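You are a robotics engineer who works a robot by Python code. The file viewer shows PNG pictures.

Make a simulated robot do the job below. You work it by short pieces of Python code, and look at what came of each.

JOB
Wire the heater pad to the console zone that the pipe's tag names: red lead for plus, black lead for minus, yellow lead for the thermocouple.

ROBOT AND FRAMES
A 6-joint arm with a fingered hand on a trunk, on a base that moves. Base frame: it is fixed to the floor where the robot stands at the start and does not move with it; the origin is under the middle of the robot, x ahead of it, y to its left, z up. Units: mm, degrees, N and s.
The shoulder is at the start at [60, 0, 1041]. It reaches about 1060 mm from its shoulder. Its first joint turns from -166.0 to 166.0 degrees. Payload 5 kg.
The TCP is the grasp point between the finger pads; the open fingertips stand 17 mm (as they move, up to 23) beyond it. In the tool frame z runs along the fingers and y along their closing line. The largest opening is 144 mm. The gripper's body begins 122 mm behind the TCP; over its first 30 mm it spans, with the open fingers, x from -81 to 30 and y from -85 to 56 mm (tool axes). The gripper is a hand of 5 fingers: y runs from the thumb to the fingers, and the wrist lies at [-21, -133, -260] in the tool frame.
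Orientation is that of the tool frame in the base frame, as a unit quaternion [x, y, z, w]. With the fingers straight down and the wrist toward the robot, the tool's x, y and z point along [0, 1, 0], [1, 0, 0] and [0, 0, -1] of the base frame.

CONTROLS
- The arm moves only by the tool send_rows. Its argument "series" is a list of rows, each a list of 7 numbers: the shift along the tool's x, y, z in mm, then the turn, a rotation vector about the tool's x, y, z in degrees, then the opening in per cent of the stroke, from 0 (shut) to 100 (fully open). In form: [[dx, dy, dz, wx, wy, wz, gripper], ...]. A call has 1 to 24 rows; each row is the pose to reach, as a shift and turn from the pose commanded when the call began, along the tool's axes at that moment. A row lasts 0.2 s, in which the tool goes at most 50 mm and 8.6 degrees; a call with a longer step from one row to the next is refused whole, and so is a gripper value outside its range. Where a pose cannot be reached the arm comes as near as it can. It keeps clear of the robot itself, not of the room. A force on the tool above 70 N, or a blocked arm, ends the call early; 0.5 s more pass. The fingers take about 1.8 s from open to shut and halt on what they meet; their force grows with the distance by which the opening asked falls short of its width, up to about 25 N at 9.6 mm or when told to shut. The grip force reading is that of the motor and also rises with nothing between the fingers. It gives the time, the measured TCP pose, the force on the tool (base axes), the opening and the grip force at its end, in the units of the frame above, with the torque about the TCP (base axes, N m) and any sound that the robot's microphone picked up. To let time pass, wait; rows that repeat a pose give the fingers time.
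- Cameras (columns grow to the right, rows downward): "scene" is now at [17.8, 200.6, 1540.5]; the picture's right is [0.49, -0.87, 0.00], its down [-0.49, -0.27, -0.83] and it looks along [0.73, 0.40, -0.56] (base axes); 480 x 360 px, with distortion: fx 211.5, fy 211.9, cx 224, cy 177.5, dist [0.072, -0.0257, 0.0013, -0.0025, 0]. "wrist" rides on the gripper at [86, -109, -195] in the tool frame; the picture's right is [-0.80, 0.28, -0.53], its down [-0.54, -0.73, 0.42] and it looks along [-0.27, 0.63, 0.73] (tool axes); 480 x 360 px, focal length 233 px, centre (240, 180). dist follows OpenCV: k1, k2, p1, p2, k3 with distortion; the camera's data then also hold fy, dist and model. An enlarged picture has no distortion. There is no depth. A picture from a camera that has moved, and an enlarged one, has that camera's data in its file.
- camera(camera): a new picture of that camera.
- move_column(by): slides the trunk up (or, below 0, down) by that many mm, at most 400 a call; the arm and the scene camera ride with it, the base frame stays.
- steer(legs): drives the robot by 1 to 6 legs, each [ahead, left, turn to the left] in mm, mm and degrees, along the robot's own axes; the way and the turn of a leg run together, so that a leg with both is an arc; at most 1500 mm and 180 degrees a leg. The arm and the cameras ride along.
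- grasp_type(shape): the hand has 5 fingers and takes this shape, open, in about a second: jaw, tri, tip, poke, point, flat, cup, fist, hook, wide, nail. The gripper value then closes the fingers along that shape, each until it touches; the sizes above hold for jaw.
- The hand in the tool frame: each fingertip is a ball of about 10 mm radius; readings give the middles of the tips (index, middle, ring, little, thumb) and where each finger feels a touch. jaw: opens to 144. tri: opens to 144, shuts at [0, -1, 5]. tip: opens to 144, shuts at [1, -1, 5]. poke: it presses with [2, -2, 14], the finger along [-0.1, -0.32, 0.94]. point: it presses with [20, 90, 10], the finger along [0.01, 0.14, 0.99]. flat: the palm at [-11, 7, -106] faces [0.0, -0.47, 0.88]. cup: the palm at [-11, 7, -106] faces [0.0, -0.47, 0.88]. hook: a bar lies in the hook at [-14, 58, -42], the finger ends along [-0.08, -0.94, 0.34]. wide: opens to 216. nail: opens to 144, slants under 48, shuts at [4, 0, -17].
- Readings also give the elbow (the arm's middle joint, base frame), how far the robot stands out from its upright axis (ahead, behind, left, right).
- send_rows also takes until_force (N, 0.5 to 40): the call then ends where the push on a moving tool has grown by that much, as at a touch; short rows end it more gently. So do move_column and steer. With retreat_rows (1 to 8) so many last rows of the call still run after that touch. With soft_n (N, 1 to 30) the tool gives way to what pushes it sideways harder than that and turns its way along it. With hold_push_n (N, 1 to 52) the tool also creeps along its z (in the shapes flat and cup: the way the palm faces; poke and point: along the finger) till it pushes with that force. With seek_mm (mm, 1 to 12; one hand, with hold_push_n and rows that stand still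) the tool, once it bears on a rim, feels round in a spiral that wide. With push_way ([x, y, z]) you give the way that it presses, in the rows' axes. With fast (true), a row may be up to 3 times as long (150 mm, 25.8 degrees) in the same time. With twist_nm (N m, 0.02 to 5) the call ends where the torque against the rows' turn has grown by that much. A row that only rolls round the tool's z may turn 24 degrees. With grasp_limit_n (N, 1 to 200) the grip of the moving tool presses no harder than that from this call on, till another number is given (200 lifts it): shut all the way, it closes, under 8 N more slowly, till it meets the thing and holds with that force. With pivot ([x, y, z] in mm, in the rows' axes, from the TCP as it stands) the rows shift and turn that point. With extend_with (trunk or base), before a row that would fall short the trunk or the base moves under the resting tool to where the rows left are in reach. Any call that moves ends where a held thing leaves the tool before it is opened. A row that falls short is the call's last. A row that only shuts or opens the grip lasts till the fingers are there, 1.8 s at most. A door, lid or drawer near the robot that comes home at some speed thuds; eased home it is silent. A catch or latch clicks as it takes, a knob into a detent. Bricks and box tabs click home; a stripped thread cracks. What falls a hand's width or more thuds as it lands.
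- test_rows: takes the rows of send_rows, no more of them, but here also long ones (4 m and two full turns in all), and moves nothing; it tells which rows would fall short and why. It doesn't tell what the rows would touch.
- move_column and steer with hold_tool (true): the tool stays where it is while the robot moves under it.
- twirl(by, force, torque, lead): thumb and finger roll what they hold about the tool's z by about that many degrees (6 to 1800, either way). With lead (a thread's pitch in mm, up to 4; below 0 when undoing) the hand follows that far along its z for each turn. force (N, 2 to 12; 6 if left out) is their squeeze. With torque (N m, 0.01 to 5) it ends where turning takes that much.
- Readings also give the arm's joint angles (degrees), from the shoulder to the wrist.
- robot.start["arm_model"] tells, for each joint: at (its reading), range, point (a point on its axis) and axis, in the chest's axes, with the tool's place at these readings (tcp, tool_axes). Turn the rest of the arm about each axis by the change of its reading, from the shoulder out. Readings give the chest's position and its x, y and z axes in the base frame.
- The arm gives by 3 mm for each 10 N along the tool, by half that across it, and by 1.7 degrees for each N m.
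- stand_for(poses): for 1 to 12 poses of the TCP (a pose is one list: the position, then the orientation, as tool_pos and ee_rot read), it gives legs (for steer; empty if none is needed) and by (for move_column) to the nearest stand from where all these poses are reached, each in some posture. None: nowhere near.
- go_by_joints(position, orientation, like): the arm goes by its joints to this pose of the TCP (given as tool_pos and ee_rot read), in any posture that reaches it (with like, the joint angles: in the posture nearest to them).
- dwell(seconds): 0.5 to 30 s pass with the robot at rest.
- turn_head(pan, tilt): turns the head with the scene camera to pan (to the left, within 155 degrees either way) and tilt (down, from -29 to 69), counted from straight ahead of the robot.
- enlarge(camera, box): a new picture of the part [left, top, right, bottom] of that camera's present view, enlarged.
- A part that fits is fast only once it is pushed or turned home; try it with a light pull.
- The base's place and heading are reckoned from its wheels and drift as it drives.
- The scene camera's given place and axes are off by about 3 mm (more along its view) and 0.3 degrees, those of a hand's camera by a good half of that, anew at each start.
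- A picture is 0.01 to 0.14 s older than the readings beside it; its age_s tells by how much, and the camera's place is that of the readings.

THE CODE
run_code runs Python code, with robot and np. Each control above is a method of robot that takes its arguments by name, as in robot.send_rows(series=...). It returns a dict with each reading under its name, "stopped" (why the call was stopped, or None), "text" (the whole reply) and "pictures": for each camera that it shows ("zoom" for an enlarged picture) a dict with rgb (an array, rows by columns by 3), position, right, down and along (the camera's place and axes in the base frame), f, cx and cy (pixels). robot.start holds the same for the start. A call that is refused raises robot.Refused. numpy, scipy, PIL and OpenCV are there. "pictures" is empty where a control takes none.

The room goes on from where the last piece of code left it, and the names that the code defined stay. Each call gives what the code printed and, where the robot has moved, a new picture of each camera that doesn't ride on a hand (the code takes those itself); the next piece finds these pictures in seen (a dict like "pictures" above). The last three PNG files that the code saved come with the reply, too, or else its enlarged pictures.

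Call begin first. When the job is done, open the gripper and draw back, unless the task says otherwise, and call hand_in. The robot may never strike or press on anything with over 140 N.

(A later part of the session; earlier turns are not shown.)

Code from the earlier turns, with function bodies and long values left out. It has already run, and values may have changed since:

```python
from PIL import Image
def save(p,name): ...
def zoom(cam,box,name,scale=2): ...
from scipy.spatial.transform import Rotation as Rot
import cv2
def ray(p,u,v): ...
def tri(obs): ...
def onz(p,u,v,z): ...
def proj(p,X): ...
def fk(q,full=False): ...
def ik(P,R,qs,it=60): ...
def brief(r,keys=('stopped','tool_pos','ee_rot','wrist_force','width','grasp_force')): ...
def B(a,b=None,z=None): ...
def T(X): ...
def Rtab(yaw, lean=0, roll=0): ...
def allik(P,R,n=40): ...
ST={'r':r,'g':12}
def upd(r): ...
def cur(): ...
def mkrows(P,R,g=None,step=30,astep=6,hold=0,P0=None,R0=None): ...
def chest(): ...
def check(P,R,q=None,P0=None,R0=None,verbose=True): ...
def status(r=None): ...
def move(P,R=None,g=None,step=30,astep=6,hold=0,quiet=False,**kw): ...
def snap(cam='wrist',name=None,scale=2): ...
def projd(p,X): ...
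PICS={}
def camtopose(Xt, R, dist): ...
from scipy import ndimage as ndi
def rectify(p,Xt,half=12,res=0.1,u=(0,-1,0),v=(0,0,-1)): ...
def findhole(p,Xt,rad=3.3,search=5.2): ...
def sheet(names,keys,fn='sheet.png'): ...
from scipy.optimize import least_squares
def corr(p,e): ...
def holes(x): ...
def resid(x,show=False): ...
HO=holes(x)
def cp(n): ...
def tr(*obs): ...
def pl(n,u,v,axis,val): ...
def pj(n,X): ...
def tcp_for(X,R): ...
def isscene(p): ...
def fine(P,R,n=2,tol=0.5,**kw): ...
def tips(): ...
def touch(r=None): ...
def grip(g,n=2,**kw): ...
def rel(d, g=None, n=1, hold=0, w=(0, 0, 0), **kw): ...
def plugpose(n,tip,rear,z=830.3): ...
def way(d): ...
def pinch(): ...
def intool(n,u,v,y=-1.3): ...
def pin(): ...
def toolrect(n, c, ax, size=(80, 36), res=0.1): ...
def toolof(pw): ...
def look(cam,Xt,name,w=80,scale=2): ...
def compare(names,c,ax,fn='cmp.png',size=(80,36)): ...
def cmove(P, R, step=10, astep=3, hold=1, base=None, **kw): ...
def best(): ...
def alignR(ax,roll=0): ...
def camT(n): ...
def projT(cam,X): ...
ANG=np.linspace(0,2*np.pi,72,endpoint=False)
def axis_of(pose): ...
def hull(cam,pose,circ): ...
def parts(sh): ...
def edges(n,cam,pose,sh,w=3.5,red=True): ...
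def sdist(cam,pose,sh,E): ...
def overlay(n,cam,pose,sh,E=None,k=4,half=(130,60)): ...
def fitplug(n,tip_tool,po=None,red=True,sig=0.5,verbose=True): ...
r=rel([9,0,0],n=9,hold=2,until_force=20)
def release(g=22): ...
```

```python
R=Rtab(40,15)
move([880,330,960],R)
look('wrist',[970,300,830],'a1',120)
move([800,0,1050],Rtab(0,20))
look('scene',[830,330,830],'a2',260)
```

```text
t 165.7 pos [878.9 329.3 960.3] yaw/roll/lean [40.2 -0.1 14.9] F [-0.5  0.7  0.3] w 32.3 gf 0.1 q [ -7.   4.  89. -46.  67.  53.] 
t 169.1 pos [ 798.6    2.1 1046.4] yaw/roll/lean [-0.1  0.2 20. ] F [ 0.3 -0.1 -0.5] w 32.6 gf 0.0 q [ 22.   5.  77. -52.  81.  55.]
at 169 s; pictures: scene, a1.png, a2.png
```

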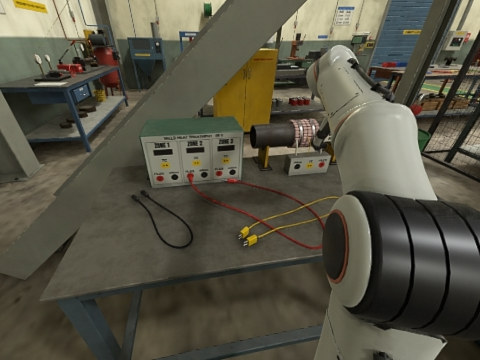

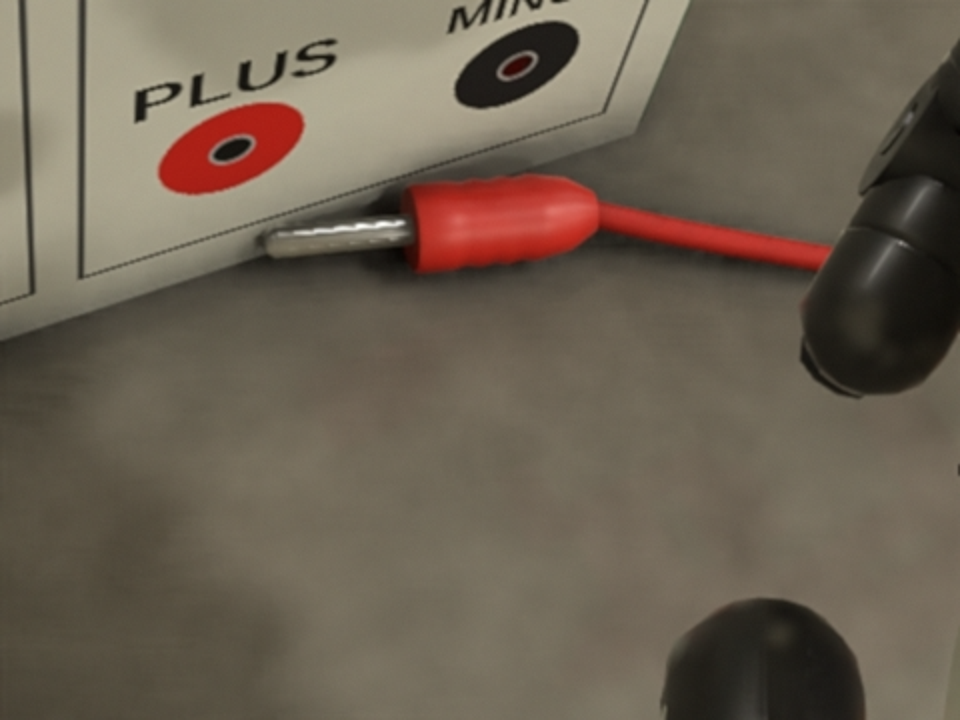

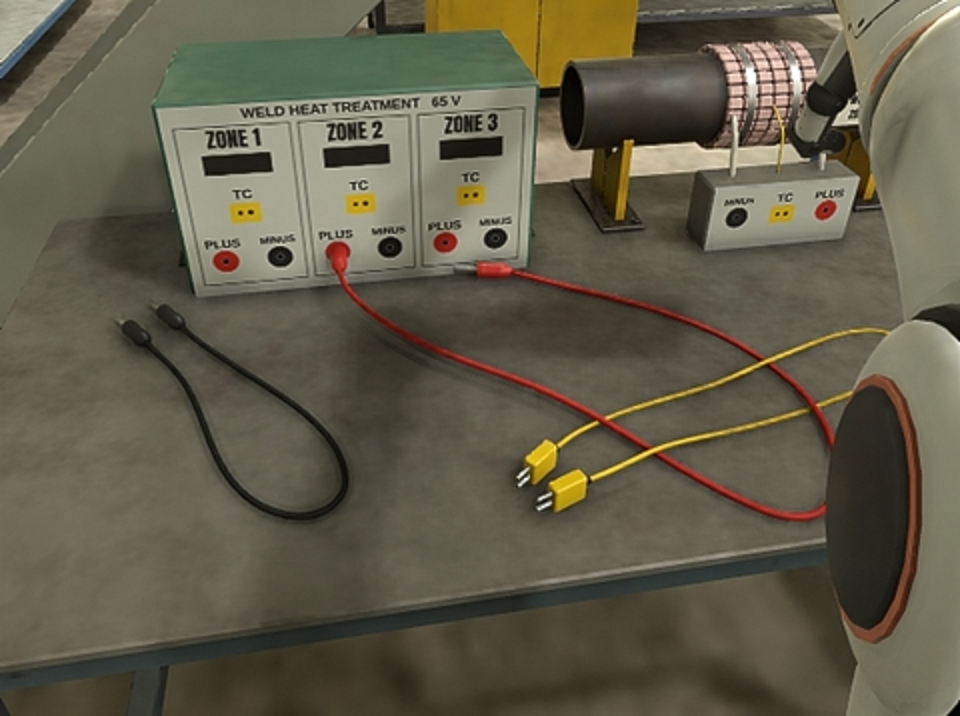

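```python
for nm,pts in dict(redL=[(346,290),(400,335),(470,365),(540,390),(604,420),(657,455),(730,495),(800,517)],redR=[(515,272),(600,295),(690,322),(768,363),(815,407),(830,450)],y1=[(519,482),(555,447),(604,420),(700,390),(768,363),(860,331)],y2=[(538,506),(588,480),(657,452),(740,428),(815,407)],blk=[(117,320),(150,345),(153,305),(185,328),(300,517),(345,480)],edge=[(0,668),(820,548)]).items():
    print(nm,[pl('a2',u,v,2,824)[:2].round().tolist() for u,v in pts])
print('support',[pl('a2',u,v,2,822).round() for u,v in [(603,231),(644,227),(574,186)]])
print('R1');plugpose('a1',(263,243),(599,214),831)
R=Rtab(100,0);P=np.array([700,220,930.])
ok,q=check([720,150,1000],Rtab(50,0))
move([720,150,1000],Rtab(50,0));ok,q=check(P,R)
if ok:
    move(P,R);snap('wrist','w.png');look('wrist',[680,310,830],'y1',130);look('scene',[680,310,830],'y1s',60)
```

```text
redL [[993.0, 457.0], [898.0, 404.0], [837.0, 339.0], [788.0, 278.0], [738.0, 230.0], [688.0, 198.0], [634.0, 155.0], [603.0, 109.0]]
redR [[998.0, 255.0], [934.0, 169.0], [868.0, 89.0], [789.0, 39.0], [721.0, 26.0], [667.0, 43.0]]
y1 [[678.0, 325.0], [712.0, 284.0], [738.0, 230.0], [762.0, 124.0], [789.0, 39.0], [822.0, -86.0]]
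y2 [[650.0, 316.0], [670.0, 267.0], [691.0, 197.0], [706.0, 110.0], [721.0, 26.0]]
blk [[977.0, 707.0], [925.0, 664.0], [1000.0, 672.0], [950.0, 632.0], [672.0, 509.0], [705.0, 471.0]]
edge [[578.0, 709.0], [573.0, 109.0]]
support [array([1077.,  118.,  822.]), array([1078.,   61.,  822.]), array([1209.,  118.,  822.])]
R1
tip [1009.   328.7  831. ] rear [990.2 260.4 831. ] len 70.8 yaw 74.7
path ok True end q [ 14.6 -13.5  99.8 -37.   71.2   9.6] max step 2.5
t 171.5 pos [ 720.8  146.3 1002.9] yaw/roll/lean [49.8 -0.1 -0.1] F [ 0.7 -0.6  0.7] w 32.6 gf 0.0 q [ 15. -13.  99. -37.  72.   9.] 
path ok True end q [ 23.  -16.9 112.5   6.4  63.9 -59.1] max step 3.8
t 173.8 pos [700.1 221.5 930.4] yaw/roll/lean [100.6  -0.   -0.3] F [-0.4  0.1  0.9] w 32.6 gf 0.0 q [ 23. -17. 112.   6.  64. -60.]
at 174 s; pictures: scene, w.png, y1.png, y1s.png
```

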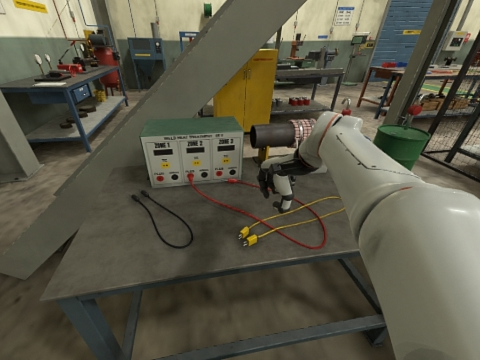

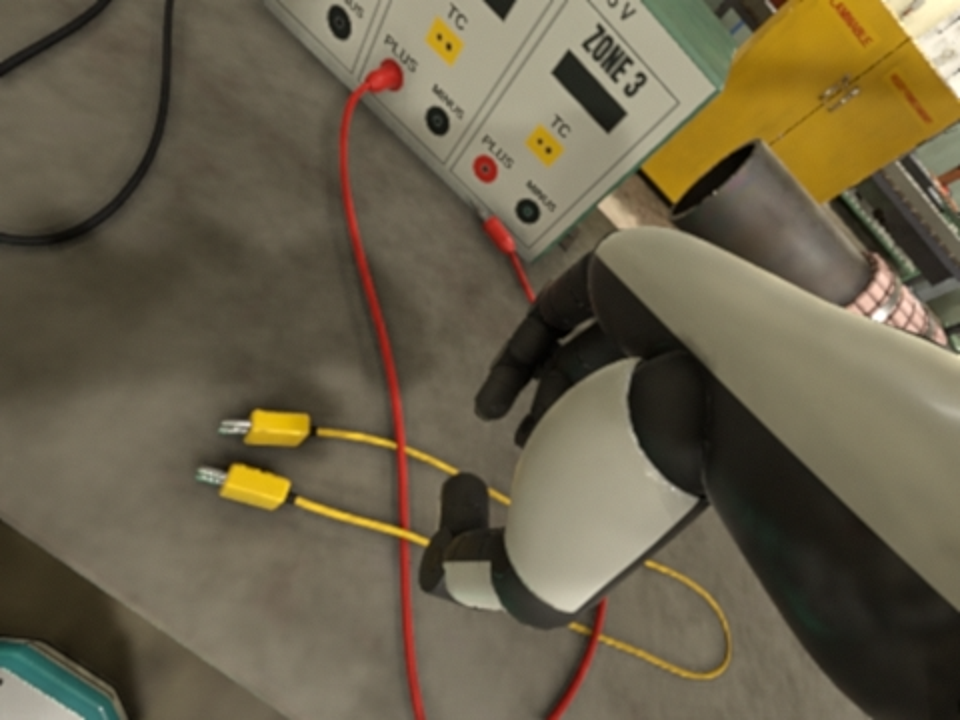

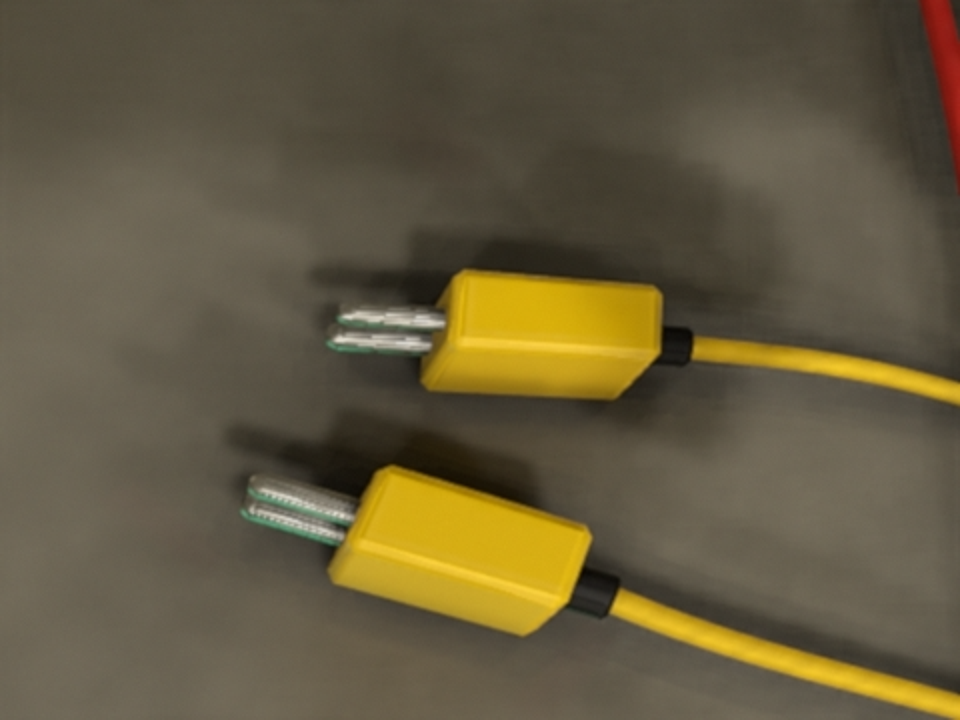

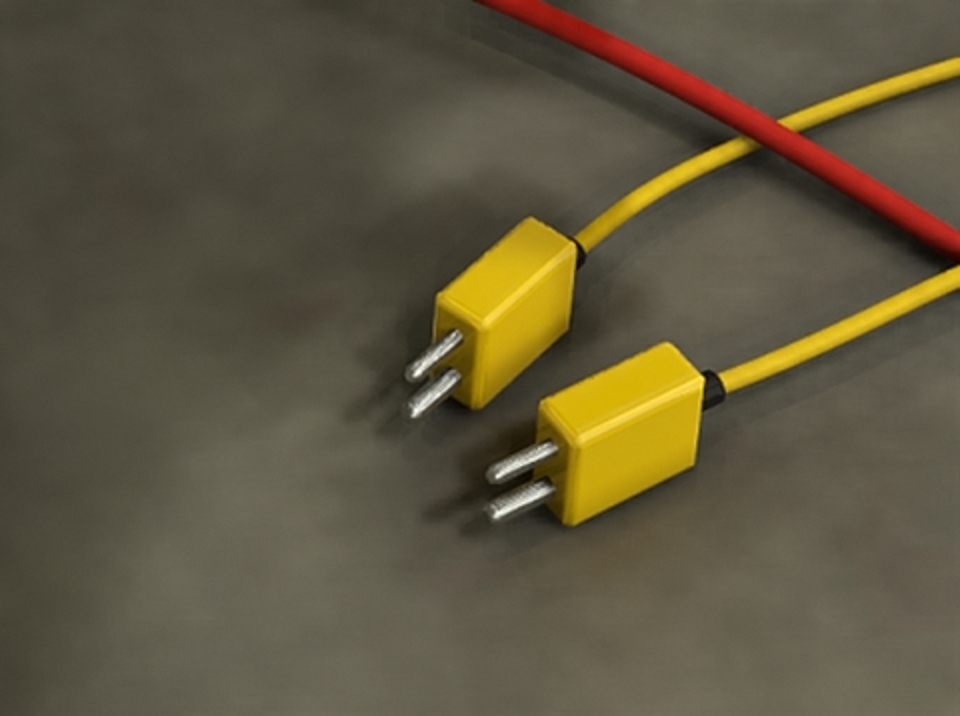

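```python
def Rpose(pose): return Rot.from_euler('ZYX',[pose[3],-pose[4],pose[5]],degrees=True).as_matrix()
def hull2(uv):
    i=cv2.convexHull(uv.astype('f4'),returnPoints=False)[:,0];uv=uv[i]
    a=np.sum(uv[:,0]*np.roll(uv[:,1],-1)-uv[:,1]*np.roll(uv[:,0],-1))
    if a<0: uv=uv[::-1];i=i[::-1]
    d=np.roll(uv,-1,0)-uv;l=np.linalg.norm(d,axis=1);nrm=np.stack([d[:,1],-d[:,0]],1)/np.maximum(l,1e-9)[:,None]
    return uv,i,d,l,nrm
A36=ANG[::2]
def tcparts(sh):
    Lb,W,Tk,c,Lp,r1,r2,cp_=sh
    box=[]
    for sx in (0,1):
        for sy in (-1,1):
            for sz in (-1,1):
                for k in range(3):
                    cc=np.full(3,c);cc[k]=0
                    box.append([-cc[0] if sx==0 else -Lb+cc[0],sy*(W/2-cc[1]),sz*(Tk/2-cc[2])])
    out=[np.array(box)]
    for y,r in ((5.5,r1),(-5.5,r2)):
        out.append(np.vstack([np.c_[np.full(36,s),y+rr*np.cos(A36),rr*np.sin(A36)] for s,rr in ((Lp,r-cp_*0.7),(Lp-cp_,r),(0,r))]))
    return out
def tchulls(cam,pose,sh):
    R=Rpose(pose);return [hull2(projT(cam,P@R.T+pose[:3]))+(P,) for P in tcparts(sh)]
def sd1(h,pts):
    uv,i,d,l,nrm=h[:5];m=l>1e-4
    return ((pts[:,None]-uv[None,m])*nrm[None,m]).sum(-1).max(1) if len(pts) else np.zeros(0)
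def tcedges(n,cam,pose,sh,w,keep=None):
    img=PICS[n]['rgb'].astype('f4');Hs=tchulls(cam,pose,sh);out=[]
    for k,h in enumerate(Hs):
        uv,ii,d,l,nrm,P=h;cum=np.r_[0,np.cumsum(l)];ts=np.arange(0,cum[-1],1.0)
        j=np.searchsorted(cum,ts,'right')-1;f=(ts-cum[j])/l[j];pts=uv[j]+d[j]*f[:,None];Pm=P[ii];Pm=Pm[j]+(np.roll(Pm,-1,0)[j]-Pm[j])*f[:,None]
        m=np.ones(len(pts),bool)
        for k2,h2 in enumerate(Hs):
            if k2!=k: m&=sd1(h2,pts)>2.5
        if k==0:
            m&=~((Pm[:,0]<-sh[0]+2)&(np.abs(Pm[:,1])<6))
            if keep is not None: m&=keep(Pm)
        pts=pts[m];nn=nrm[j][m];g=np.arange(-w-1,w+1.01,0.125)
        if len(pts)==0: out.append(pts);continue
        Q=pts[:,None]+nn[:,None]*g[None,:,None]-0.5
        pr=np.stack([ndi.map_coordinates(img[...,c],[Q[...,1],Q[...,0]],order=3,mode='nearest') for c in range(3)],-1)
        if k==0:
            yel=(pr[...,0]+pr[...,1])/2-pr[...,2]
            gr=-(ndi.gaussian_filter1d(np.minimum(yel,np.percentile(yel[:,:8],50)*3),4,axis=1,order=1))*8
        else: gr=np.linalg.norm(ndi.gaussian_filter1d(pr,4,axis=1,order=1),axis=2)*8;gr=np.minimum(gr,25)+0.02*gr
        sc=gr*np.exp(-(g/w)**2*0.7);sc[:,:8]=0;sc[:,-8:]=0;i=sc.argmax(1);mag=gr[np.arange(len(i)),i]
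        out.append((pts+nn*g[i][:,None])[mag>4])
    return out
def tcres(cam,pose,sh,E): return np.concatenate([sd1(h,e)*wt for h,e,wt in zip(tchulls(cam,pose,sh),E,(1,.7,.7))])
def tcover(n,cam,pose,sh,k=3,half=(150,75)):
    im=cv2.resize(PICS[n]['rgb'],None,fx=k,fy=k,interpolation=cv2.INTER_CUBIC)
    for h in tchulls(cam,pose,sh): cv2.polylines(im,[(h[0]*k*16-8).round().astype('i4')],True,(0,255,255),1,cv2.LINE_AA,4)
    c=(projT(cam,pose[:3]-Rpose(pose)[:,0]*5)*k).astype(int);im=np.pad(im,((600,600),(600,600),(0,0)))
    return im[c[1]+600-half[1]*k:c[1]+600+half[1]*k,c[0]+600-half[0]*k:c[0]+600+half[0]*k]
t1=tr(('y1',338,315),('y1s',409,375))[0];t1b=tr(('y1',328,338),('y1s',409,412))[0];b1=tr(('y1',692,347),('y1s',583,246))[0]
t2=tr(('y1',249,486),('y1s',490,476))[0];t2b=tr(('y1',242,510),('y1s',489,513))[0];b2=tr(('y1',616,598),('y1s',722,386))[0]
print(t1,t1b,b1,t2,t2b,b2)
def initpose(t,tb,b,roll):
    m=(t+tb)/2;e=(m-b);e[2]=0;e/=np.linalg.norm(e);return np.r_[m-16*e,np.degrees(np.arctan2(e[1],e[0])),0,roll]
poses=np.array([initpose(t1,t1b,b1,90),initpose(t2,t2b,b2,90)]);tsh=np.array([32,25,14,1.2,16,2.0,2.4,1.2]);off=np.zeros(3)
items=[('y1',0),('y1s',0),('y1',1),('y1s',1)];cams={n:camT(n) for n in ('y1','y1s')}
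def cam_(n,off): o,C,q=cams[n];return (o+(off if n=='y1s' else 0),C,q)
for it in range(5):
    Es=[tcedges(n,cam_(n,off),poses[i],tsh,[7,5,4,3,2][it]) for n,i in items]
    def f(x): return np.r_[np.concatenate([tcres(cam_(n,x[20:23]),x[8+6*i:14+6*i],x[:8],E) for (n,i),E in zip(items,Es)]),x[20:23]*0.3]
    s=least_squares(f,np.r_[tsh,poses.ravel(),off],loss='soft_l1',f_scale=0.3,max_nfev=30);tsh=s.x[:8];poses=s.x[8:20].reshape(2,6);off=s.x[20:23]
np.set_printoptions(precision=2);print(tsh,'\n',poses,off,np.std(s.fun));np.set_printoptions(precision=1)
Image.fromarray(np.vstack([tcover(n,cam_(n,off),poses[i],tsh,half=(150,60)) for n,i in items[1:]])).save('ov.png')
```

```text
[669.9 328.2 838.8] [669.3 328.  829.1] [703.  284.6 833.6] [643.9 318.7 838.1] [643.2 318.3 828.3] [664.2 267.  831.2]
[32.36 24.8  13.19  1.6  14.52  1.66  2.24  3.2 ] 
 [[679.37 316.47 830.74 128.32   1.51  89.62]
 [649.96 304.7  829.78 110.82   0.21  90.6 ]] [-3.11  0.12  1.73] 0.2399978364726142
at 174 s; pictures: ov.png
```

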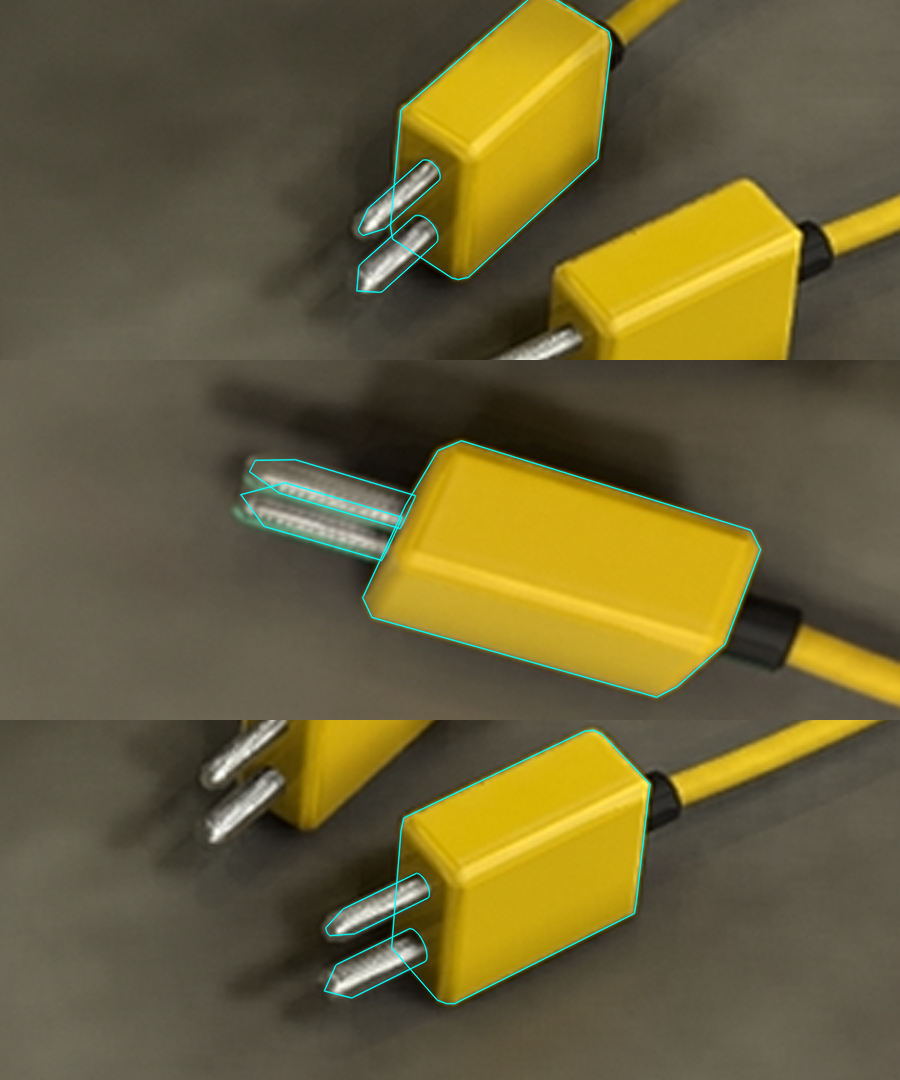

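```python
TSH=np.array([32.4,24.8,13.2,1.6,15,2.0,2.4,1.2])
YP=poses.copy()
upd(robot.grasp_type(shape='tip'));grip(30,8,grasp_limit_n=25)
yaw=118;R=Rtab(yaw,0);lft=-R[:,1]
c1=YP[0,:3]-18*Rpose(YP[0])[:,0];c2=YP[1,:3]-18*Rpose(YP[1])[:,0];mid=(c1+c2)/2;mid[2]=852;print(c1,c2,mid)
th=np.array(ST['r']['fingertips'][4])
P=mid-R@th
ok,q=check(P+[0,0,30],R)
cmove(P+[0,0,30],R,step=20);cmove(P+[0,0,15],R)
look('scene',[680,310,840],'y1s',60)
cmove(P,R,step=2,until_force=2.5);touch()
look('scene',[680,310,840],'y1s2',60);look('wrist',[680,310,830],'y1',130)
```

```text
t 178.1 pos [700.4 221.6 930. ] yaw/roll/lean [100.2  -0.1  -0.2] F [ 0.1 -0.1  0.1] w 39.0 gf 0.0 q [ 23. -17. 112.   6.  64. -59.] 
[0.1, 31.2, 6.3] [-0.4, -33.4, 5.2]
[]
[690.5 302.3 830.3] [656.4 287.9 829.7] [673.4 295.1 852. ]
path ok True end q [ 13.4 -15.7 117.5  13.3  61.8 -71.1] max step 0.7
t 180.7 pos [703.3 311.6 886.7] yaw/roll/lean [117.8   0.    0.1] F [-0.2 -0.3  0. ] w 39.0 gf 0.0 q [ 14. -16. 117.  13.  62. -71.] 
t 181.6 pos [702.9 310.7 873.6] yaw/roll/lean [118.   -0.1   0.1] F [ 0.3 -1.   0.6] w 39.0 gf 0.1 q [ 14. -15. 119.  15.  60. -72.] 
t 183.4 pos [702.3 312.  859.3] yaw/roll/lean [118.   -0.1   0.1] F [ 0.2  0.2 -0.7] w 39.0 gf 0.1 q [ 14. -15. 121.  16.  58. -73.] 
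[]
at 183 s; pictures: scene, y1s.png, y1s2.png, y1.png
```

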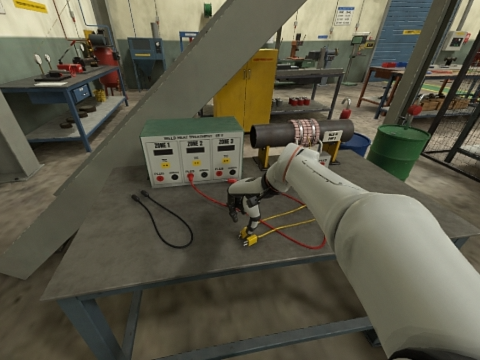

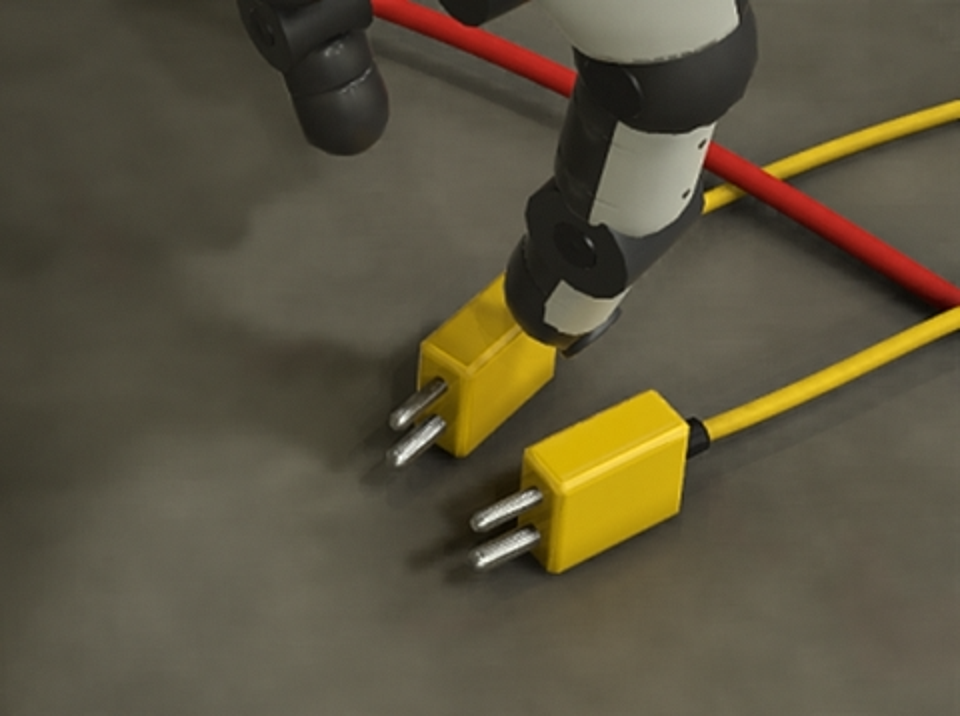

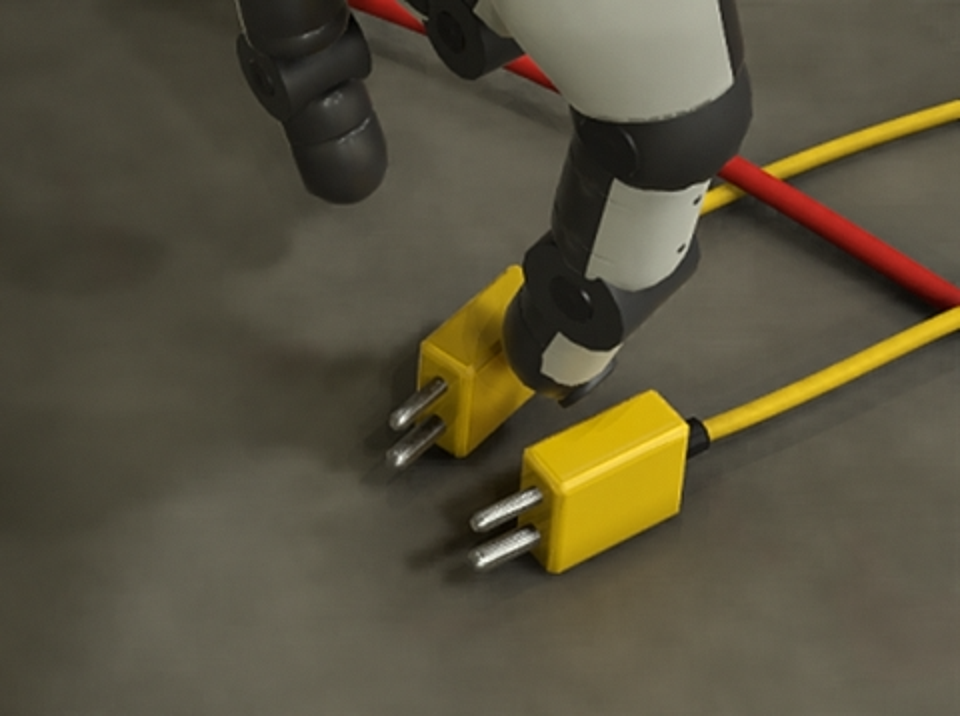

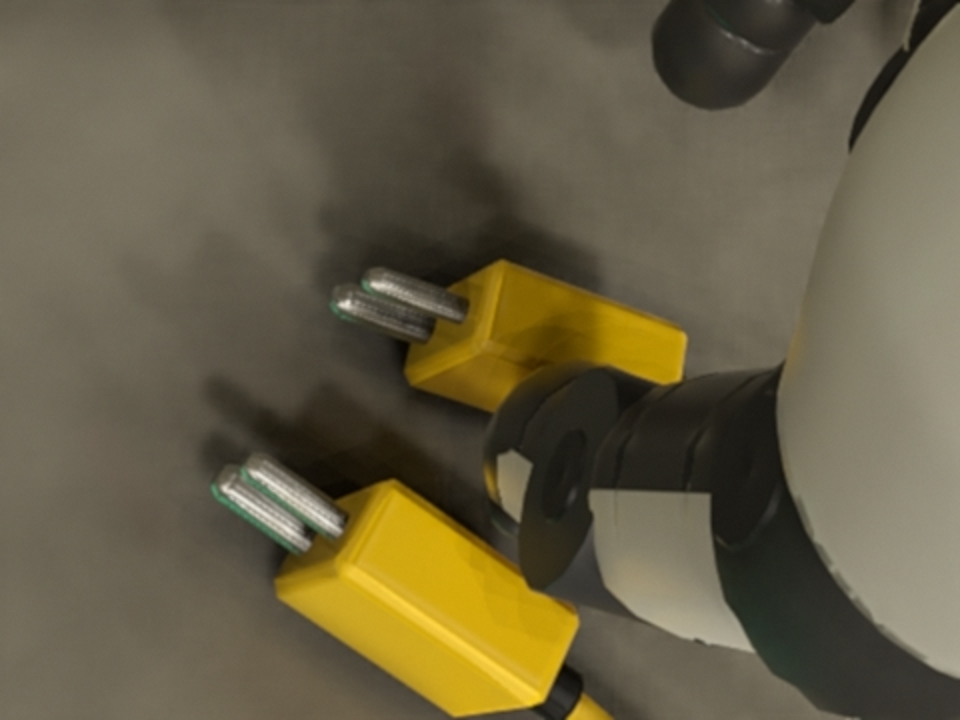

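```python
rel([0,0,-3],n=2,until_force=2.5)
l2=Rpose(YP[1])[:,2]*-1;l2[2]=0;l2/=np.linalg.norm(l2);print(l2,lft)
rel(24*l2,n=12,until_force=3,hold=2);touch()
look('scene',[680,310,840],'y1s2',60);look('wrist',[670,310,830],'y1',130)
```

```text
t 184.3 pos [701.2 311.8 856.2] yaw/roll/lean [117.8   0.    0.1] F [ 0.7  0.3 -0.9] w 39.0 gf 0.1 q [ 14. -15. 121.  17.  58. -73.] 
[-0.9 -0.4  0. ] [-0.9 -0.5 -0. ]
t 187.3 pos [679.8 303.3 857.4] yaw/roll/lean [117.8   0.    0.1] F [ 0.6  0.2 -0.2] w 38.9 gf 0.1 q [ 16. -18. 124.  17.  60. -76.] 
[]
at 187 s; pictures: scene, y1s2.png, y1.png
```

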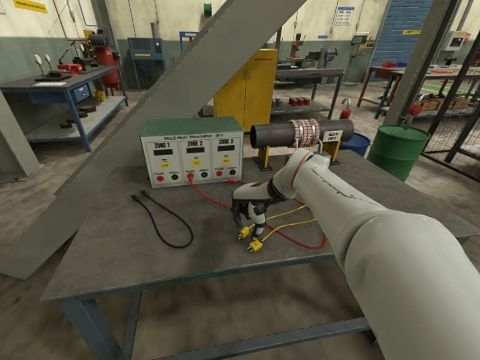

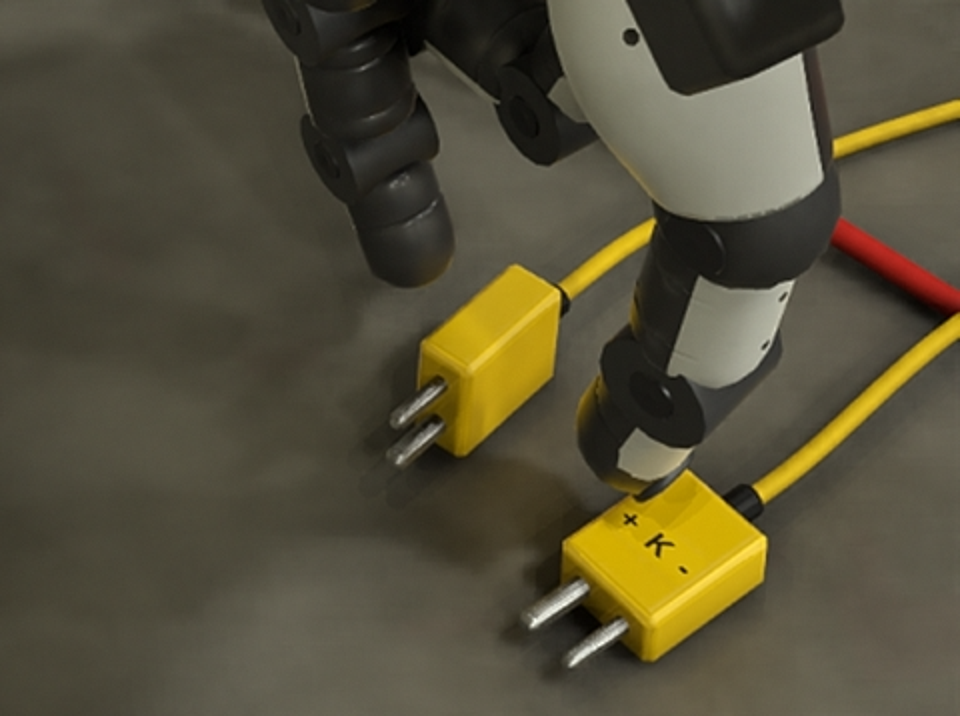

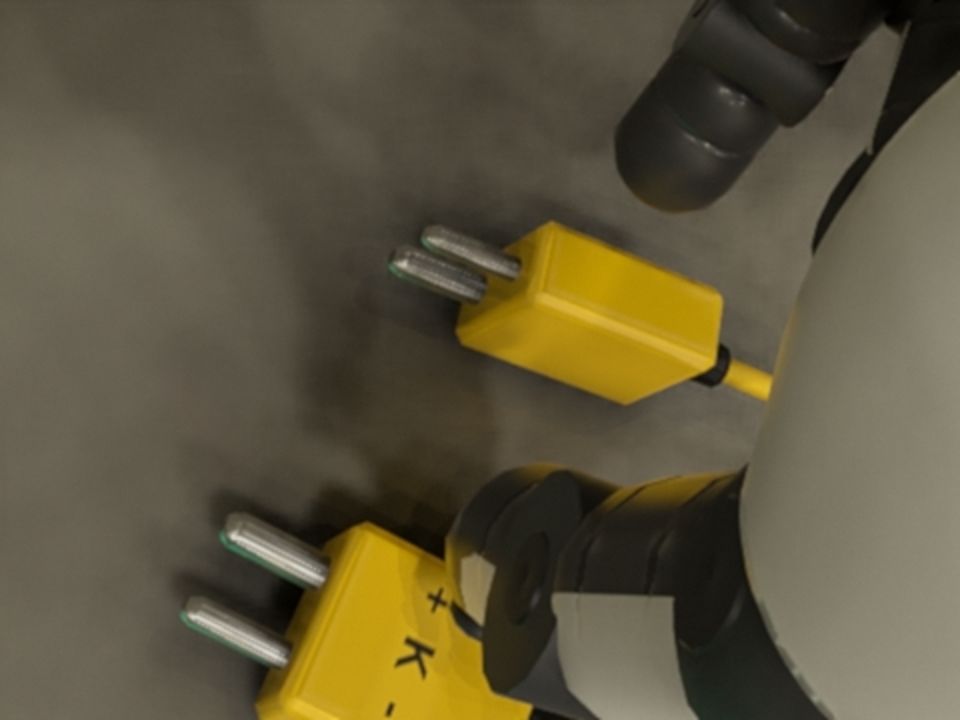

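```python
PO=np.array([0,-1,5.0])
R=Rtab(128.3,0);X=np.r_[(YP[0,:3]-16*Rpose(YP[0])[:,0])[:2],852]
cmove(tcp_for(X,R),R,step=5);grip(15,6)
X[2]=838;cmove(tcp_for(X,R),R,step=2,until_force=2.5);touch()
grip(0,3,grasp_limit_n=8)
rel([0,0,12],n=3,hold=1);touch()
look('scene',[690,300,845],'y1s2',60)
R2=Rtab(55,0);X2=np.array([777,312,850.])
ok,q=check(tcp_for(X2,R2),R2)
```

```text
t 188.5 pos [688.7 305.  855.8] yaw/roll/lean [128.7   0.3  -0.5] F [-0.   0.8  0.1] w 38.9 gf 0.1 q [ 17. -14. 120.  18.  66. -90.] 
t 190.7 pos [688.5 305.1 855.7] yaw/roll/lean [128.6   0.2  -0.4] F [ 0.3 -0.1 -0.1] w 23.1 gf 0.1 q [ 17. -14. 120.  18.  66. -90.] 
[1.7, 20.1, 6.1] [0.3, -22.1, 3.4]
[]
t 192.3 pos [690.5 303.  845.7] yaw/roll/lean [128.7   0.1  -0. ] F [0.2 0.5 0.5] w 23.1 gf 0.0 q [ 17. -13. 121.  20.  65. -91.] 
[]
t 193.8 pos [690.5 303.1 845.8] yaw/roll/lean [128.7   0.1  -0. ] F [ 0.2 -0.3 -0.2] w 10.8 gf 8.2 q [ 17. -13. 121.  20.  65. -91.] 
[2.6, 11.8, 4.8] [-0.1, -16.9, 4.5]
['touch: [[0.8, 5.0, 5.4], -, -, -, [0.7, -8.5, 4.5]]']
t 195.0 pos [689.9 303.9 858.9] yaw/roll/lean [128.7  -0.   -0.1] F [-1.  -1.   0.4] w 10.7 gf 7.4 q [ 18. -13. 119.  18.  67. -90.] 
['touch: [[1.4, 5.4, 5.1], -, -, -, [0.4, -8.4, 3.9]]']
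path ok True end q [ -8.3  -5.8 112.7 -48.4  57.6  44.5] max step 8.4
at 195 s; pictures: scene, y1s2.png
```

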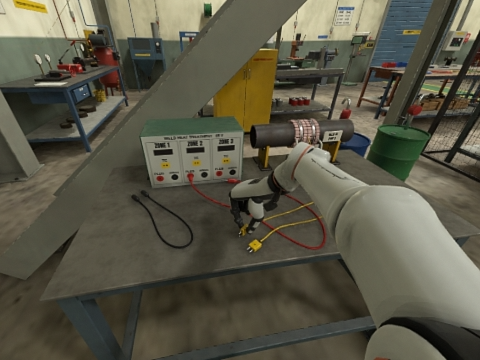

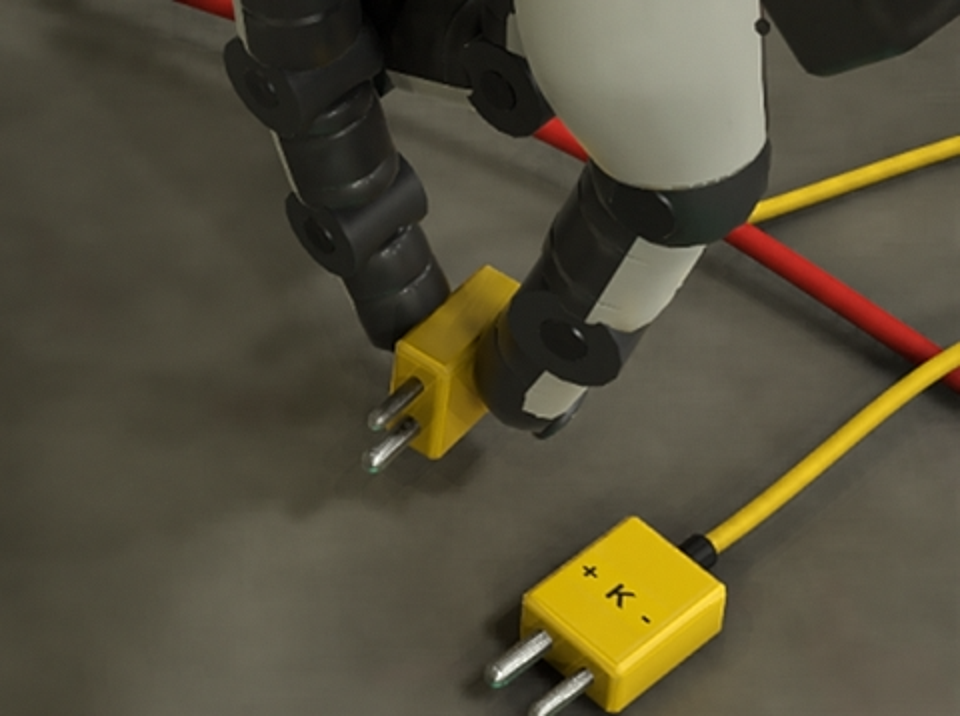

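```python
R1_=Rtab(97,0);cmove(tcp_for([732,322,851],R1_),R1_,step=8,astep=4,hold=0)
R2=Rtab(65,0);X2=np.array([778,322,851.]);cmove(tcp_for(X2,R2),R2,step=8,astep=4)
rel([0,0,-14],n=7,until_force=2)
release(32)
look('scene',[778,322,835],'y1s2',70);look('wrist',[778,322,835],'y1',150)
```

```text
t 197.2 pos [734.  323.1 855.6] yaw/roll/lean [96.7  0.1  0.2] F [-0.7  0.6 -0.2] w 10.7 gf 8.5 q [  4. -15. 121.  -0.  44. -29.] 
t 199.5 pos [778.4 322.5 860.2] yaw/roll/lean [65.   0.2 -0.4] F [-0.2 -0.6 -0.3] w 10.8 gf 8.5 q [ -7.  -7. 114. -41.  52.  32.] 
t 201.3 pos [777.2 322.2 845.4] yaw/roll/lean [65.2  0.2 -0.4] F [-0.4  0.6  0.7] w 10.7 gf 7.8 q [ -7.  -7. 115. -41.  50.  34.] 
t 203.3 pos [777.1 322.  845.1] yaw/roll/lean [65.1  0.3 -0.5] F [-0.2  0.2  0. ] w 47.1 gf 0.1 q [ -7.  -7. 115. -41.  50.  34.] 
[]
at 203 s; pictures: scene, y1s2.png, y1.png
```

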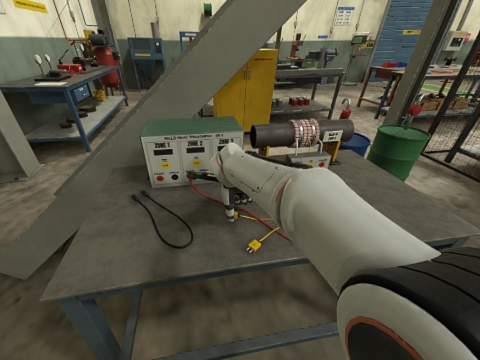

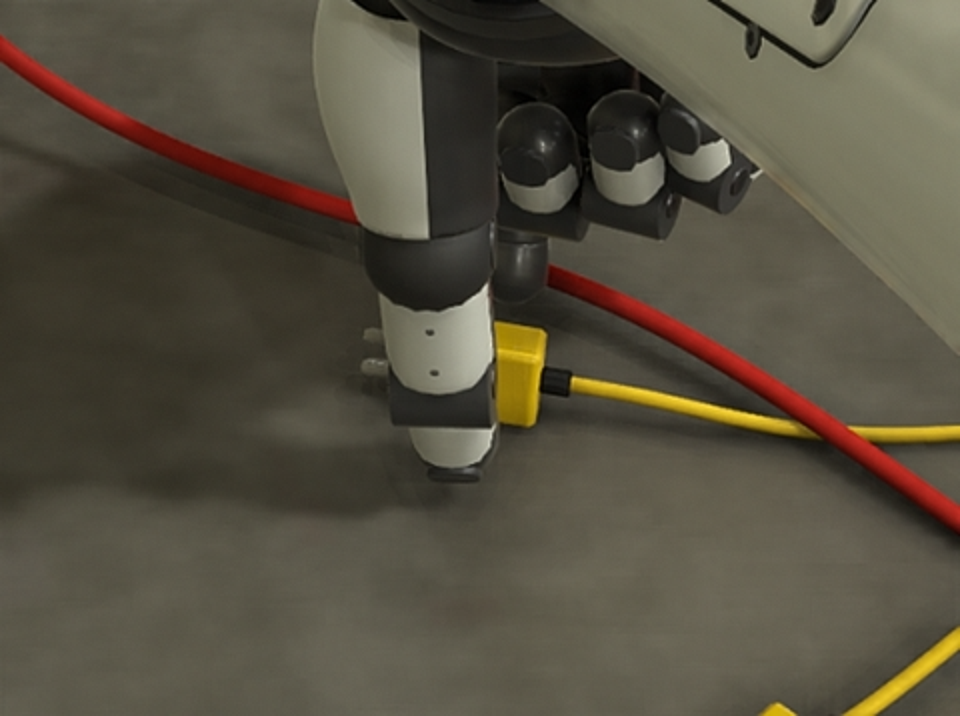

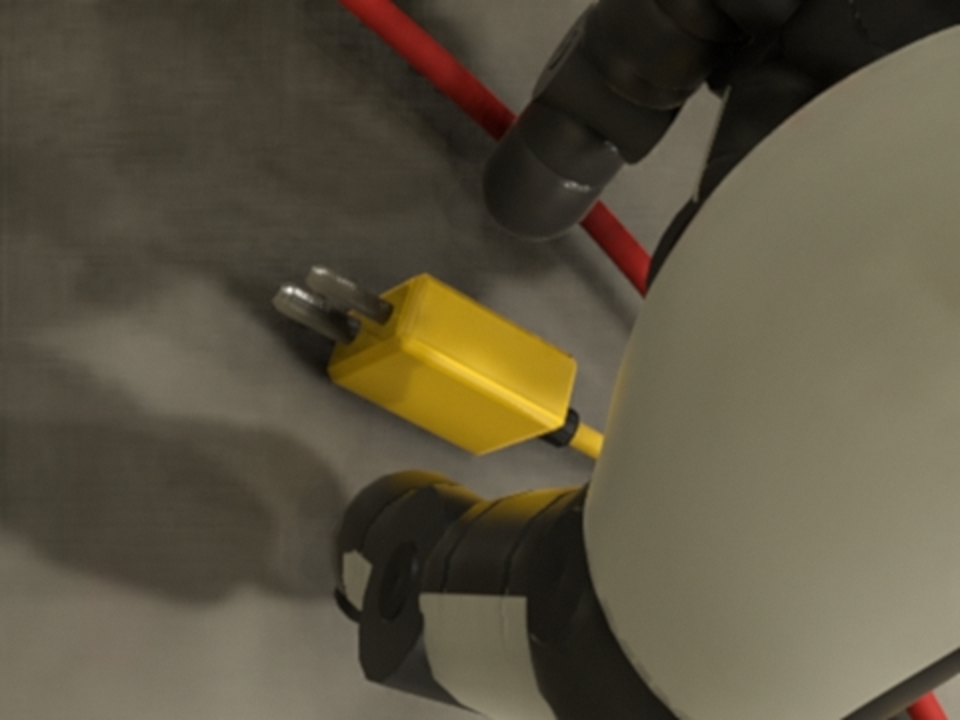

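```python
rel([0,0,5],n=1)
lft=-cur()[1][:,1];lft[2]=0
rel(35*lft,n=14,until_force=3,hold=2)
rel([0,0,50],n=3)
look('wrist',[778,322,835],'y1',200)
upd(robot.grasp_type(shape='nail'));grip(22,8)
cmove([800,200,950],Rtab(70,0),step=25)
snap('wrist','w.png');look('scene',[780,300,830],'y1s2',160)
```

```text
t 204.0 pos [776.8 321.8 849.1] yaw/roll/lean [65.1  0.3 -0.5] F [ 0.1  0.1 -0.4] w 47.1 gf 0.1 q [ -7.  -7. 115. -41.  51.  33.] 
t 207.3 pos [745.2 336.3 850. ] yaw/roll/lean [65.2  0.1 -0.5] F [ 0.1  0.4 -0.3] w 47.1 gf 0.2 q [-10. -12. 119. -43.  52.  36.] 
t 208.5 pos [746.9 337.  898.2] yaw/roll/lean [65.1  0.2 -0.4] F [-0.1  0.  -0.5] w 47.1 gf 0.1 q [-10. -13. 113. -42.  60.  30.] 
t 212.8 pos [747.  337.  898.1] yaw/roll/lean [65.1  0.2 -0.4] F [-0.1  0.  -0.1] w 30.0 gf 0.0 q [-10. -13. 113. -42.  60.  30.] 
[3.0, 26.0, -16.9] [3.1, -26.6, -17.5]
[]
t 214.8 pos [799.2 200.4 949.2] yaw/roll/lean [69.9  0.1  0.7] F [-0.6  0.2  0. ] w 31.3 gf 0.2 q [ 12.  -5.  98. -21.  58.  -6.]
at 215 s; pictures: scene, y1.png, w.png, y1s2.png
```

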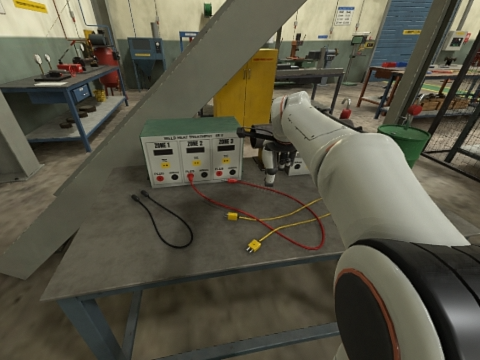

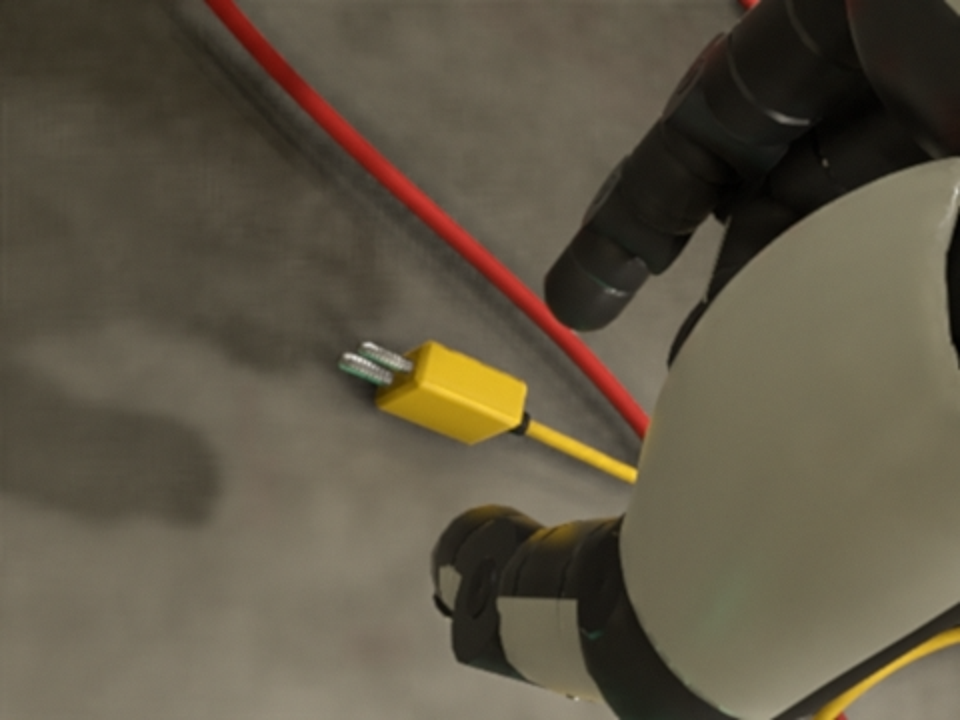

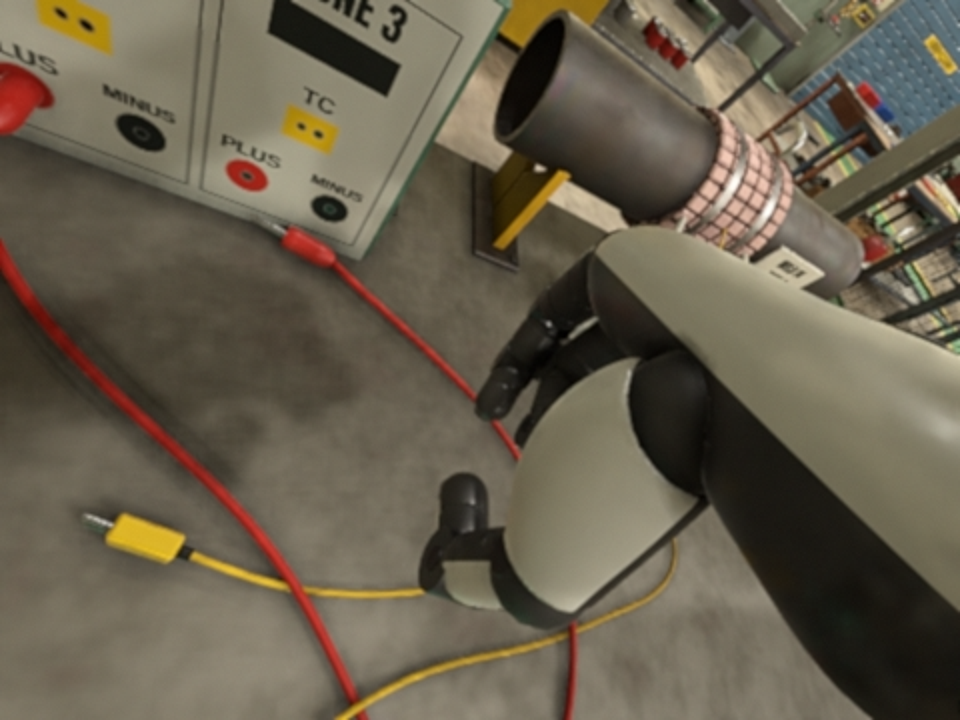

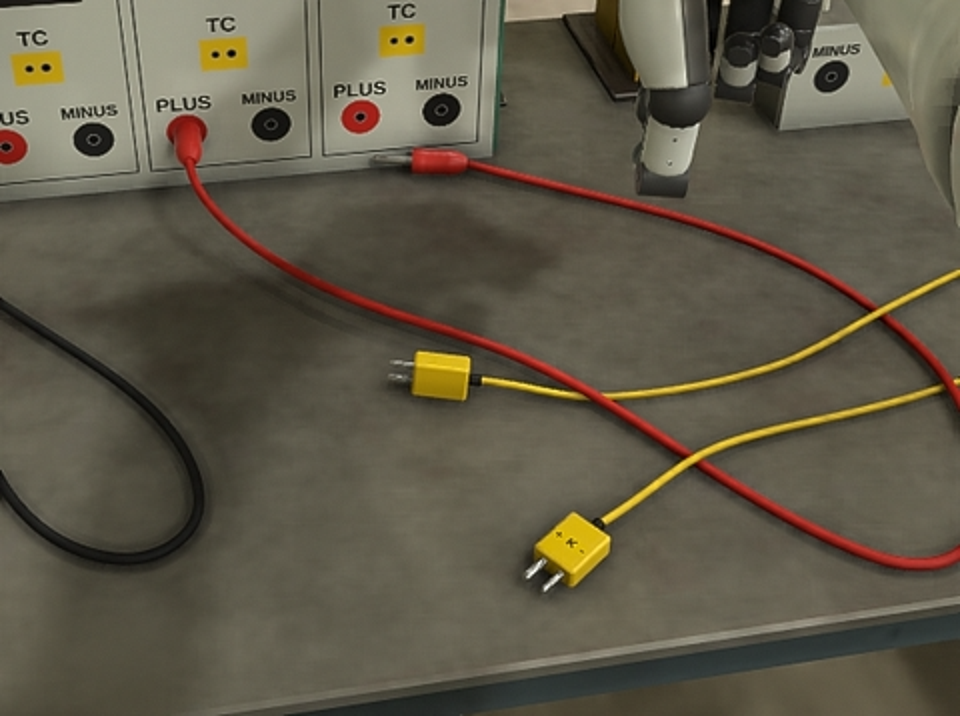

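```python
def fittc(ns,pose,keep=None,prior=None,ws=(8,6,4,3,2),verbose=True):
    cams=[camT(n) for n in ns];pose=np.array(pose,float)
    for w in ws:
        Es=[tcedges(n,c,pose,TSH,w,keep) for n,c in zip(ns,cams)]
        Es=[[E[0],E[1][:0],E[2][:0]] for E in Es]
        def f(x):
            r_=np.concatenate([tcres(c,x,TSH,E) for c,E in zip(cams,Es)])
            return r_ if prior is None else np.r_[r_,prior(x)]
        s=least_squares(f,pose,loss='soft_l1',f_scale=0.3,max_nfev=30);pose=s.x
    if verbose:print('pose',pose,'rms %.2f'%np.std(s.fun),[len(E[0]) for E in Es])
    return pose,np.vstack([tcover(n,c,pose,TSH) for n,c in zip(ns,cams)])
a=pl('y1',362,345,2,838);b=pl('y1',525,424,2,832.5);print(a,b)
p1,ov=fittc(['y1'],initpose(a,a-[0,0,11],b,90),prior=lambda x:[(x[2]-832.4)*3,x[4],x[5]-90])
Image.fromarray(ov).save('ov.png')
PO=np.array([3.2,-1,-16.0])
grip(30,6)
c=p1[:3]-16*Rpose(p1)[:,0];R=Rtab(p1[3],0);rt=R[:,1]
idx=np.array(ST['r']['fingertips'][0])
Xi=np.r_[(c+21*rt)[:2],841];P=Xi-R@idx
cmove(P+[0,0,30],R,step=25);cmove(P,R,step=3,until_force=2.5);touch()
look('wrist',c,'y1',150)
rel(-28*rt,n=12,until_force=3,hold=2)
look('wrist',c,'y2',150)
```

```text
[776.3 354.8 838. ] [761.3 305.1 832.5]
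pose [772.  342.1 832.4  75.2   4.2  89.2] rms 0.34 [160]
t 220.9 pos [799.2 200.4 949.2] yaw/roll/lean [69.9  0.   0.6] F [-0.1  0.1 -0. ] w 38.4 gf 0.1 q [ 12.  -5.  98. -21.  58.  -5.] 
[1.7, 33.0, -15.5] [1.8, -31.8, -17.1]
[]
t 223.0 pos [756.  328.3 857.1] yaw/roll/lean [75.4  0.3 -0.2] F [ 0.6 -0.4 -0.6] w 38.4 gf 0.1 q [ -4. -12. 118. -30.  46.  17.] 
t 225.9 pos [753.4 329.1 827.5] yaw/roll/lean [75.2 -0.   0.2] F [0.3 0.3 0. ] w 38.4 gf 0.1 q [ -4. -11. 122. -30.  41.  21.] 
[]
t 228.8 pos [727.7 335.9 827.7] yaw/roll/lean [75.2 -0.   0.2] F [-0.4  0.1  0.1] w 38.3 gf 0.1 q [ -6. -16. 126. -32.  42.  23.]
at 229 s; pictures: scene, ov.png, y1.png, y2.png
```

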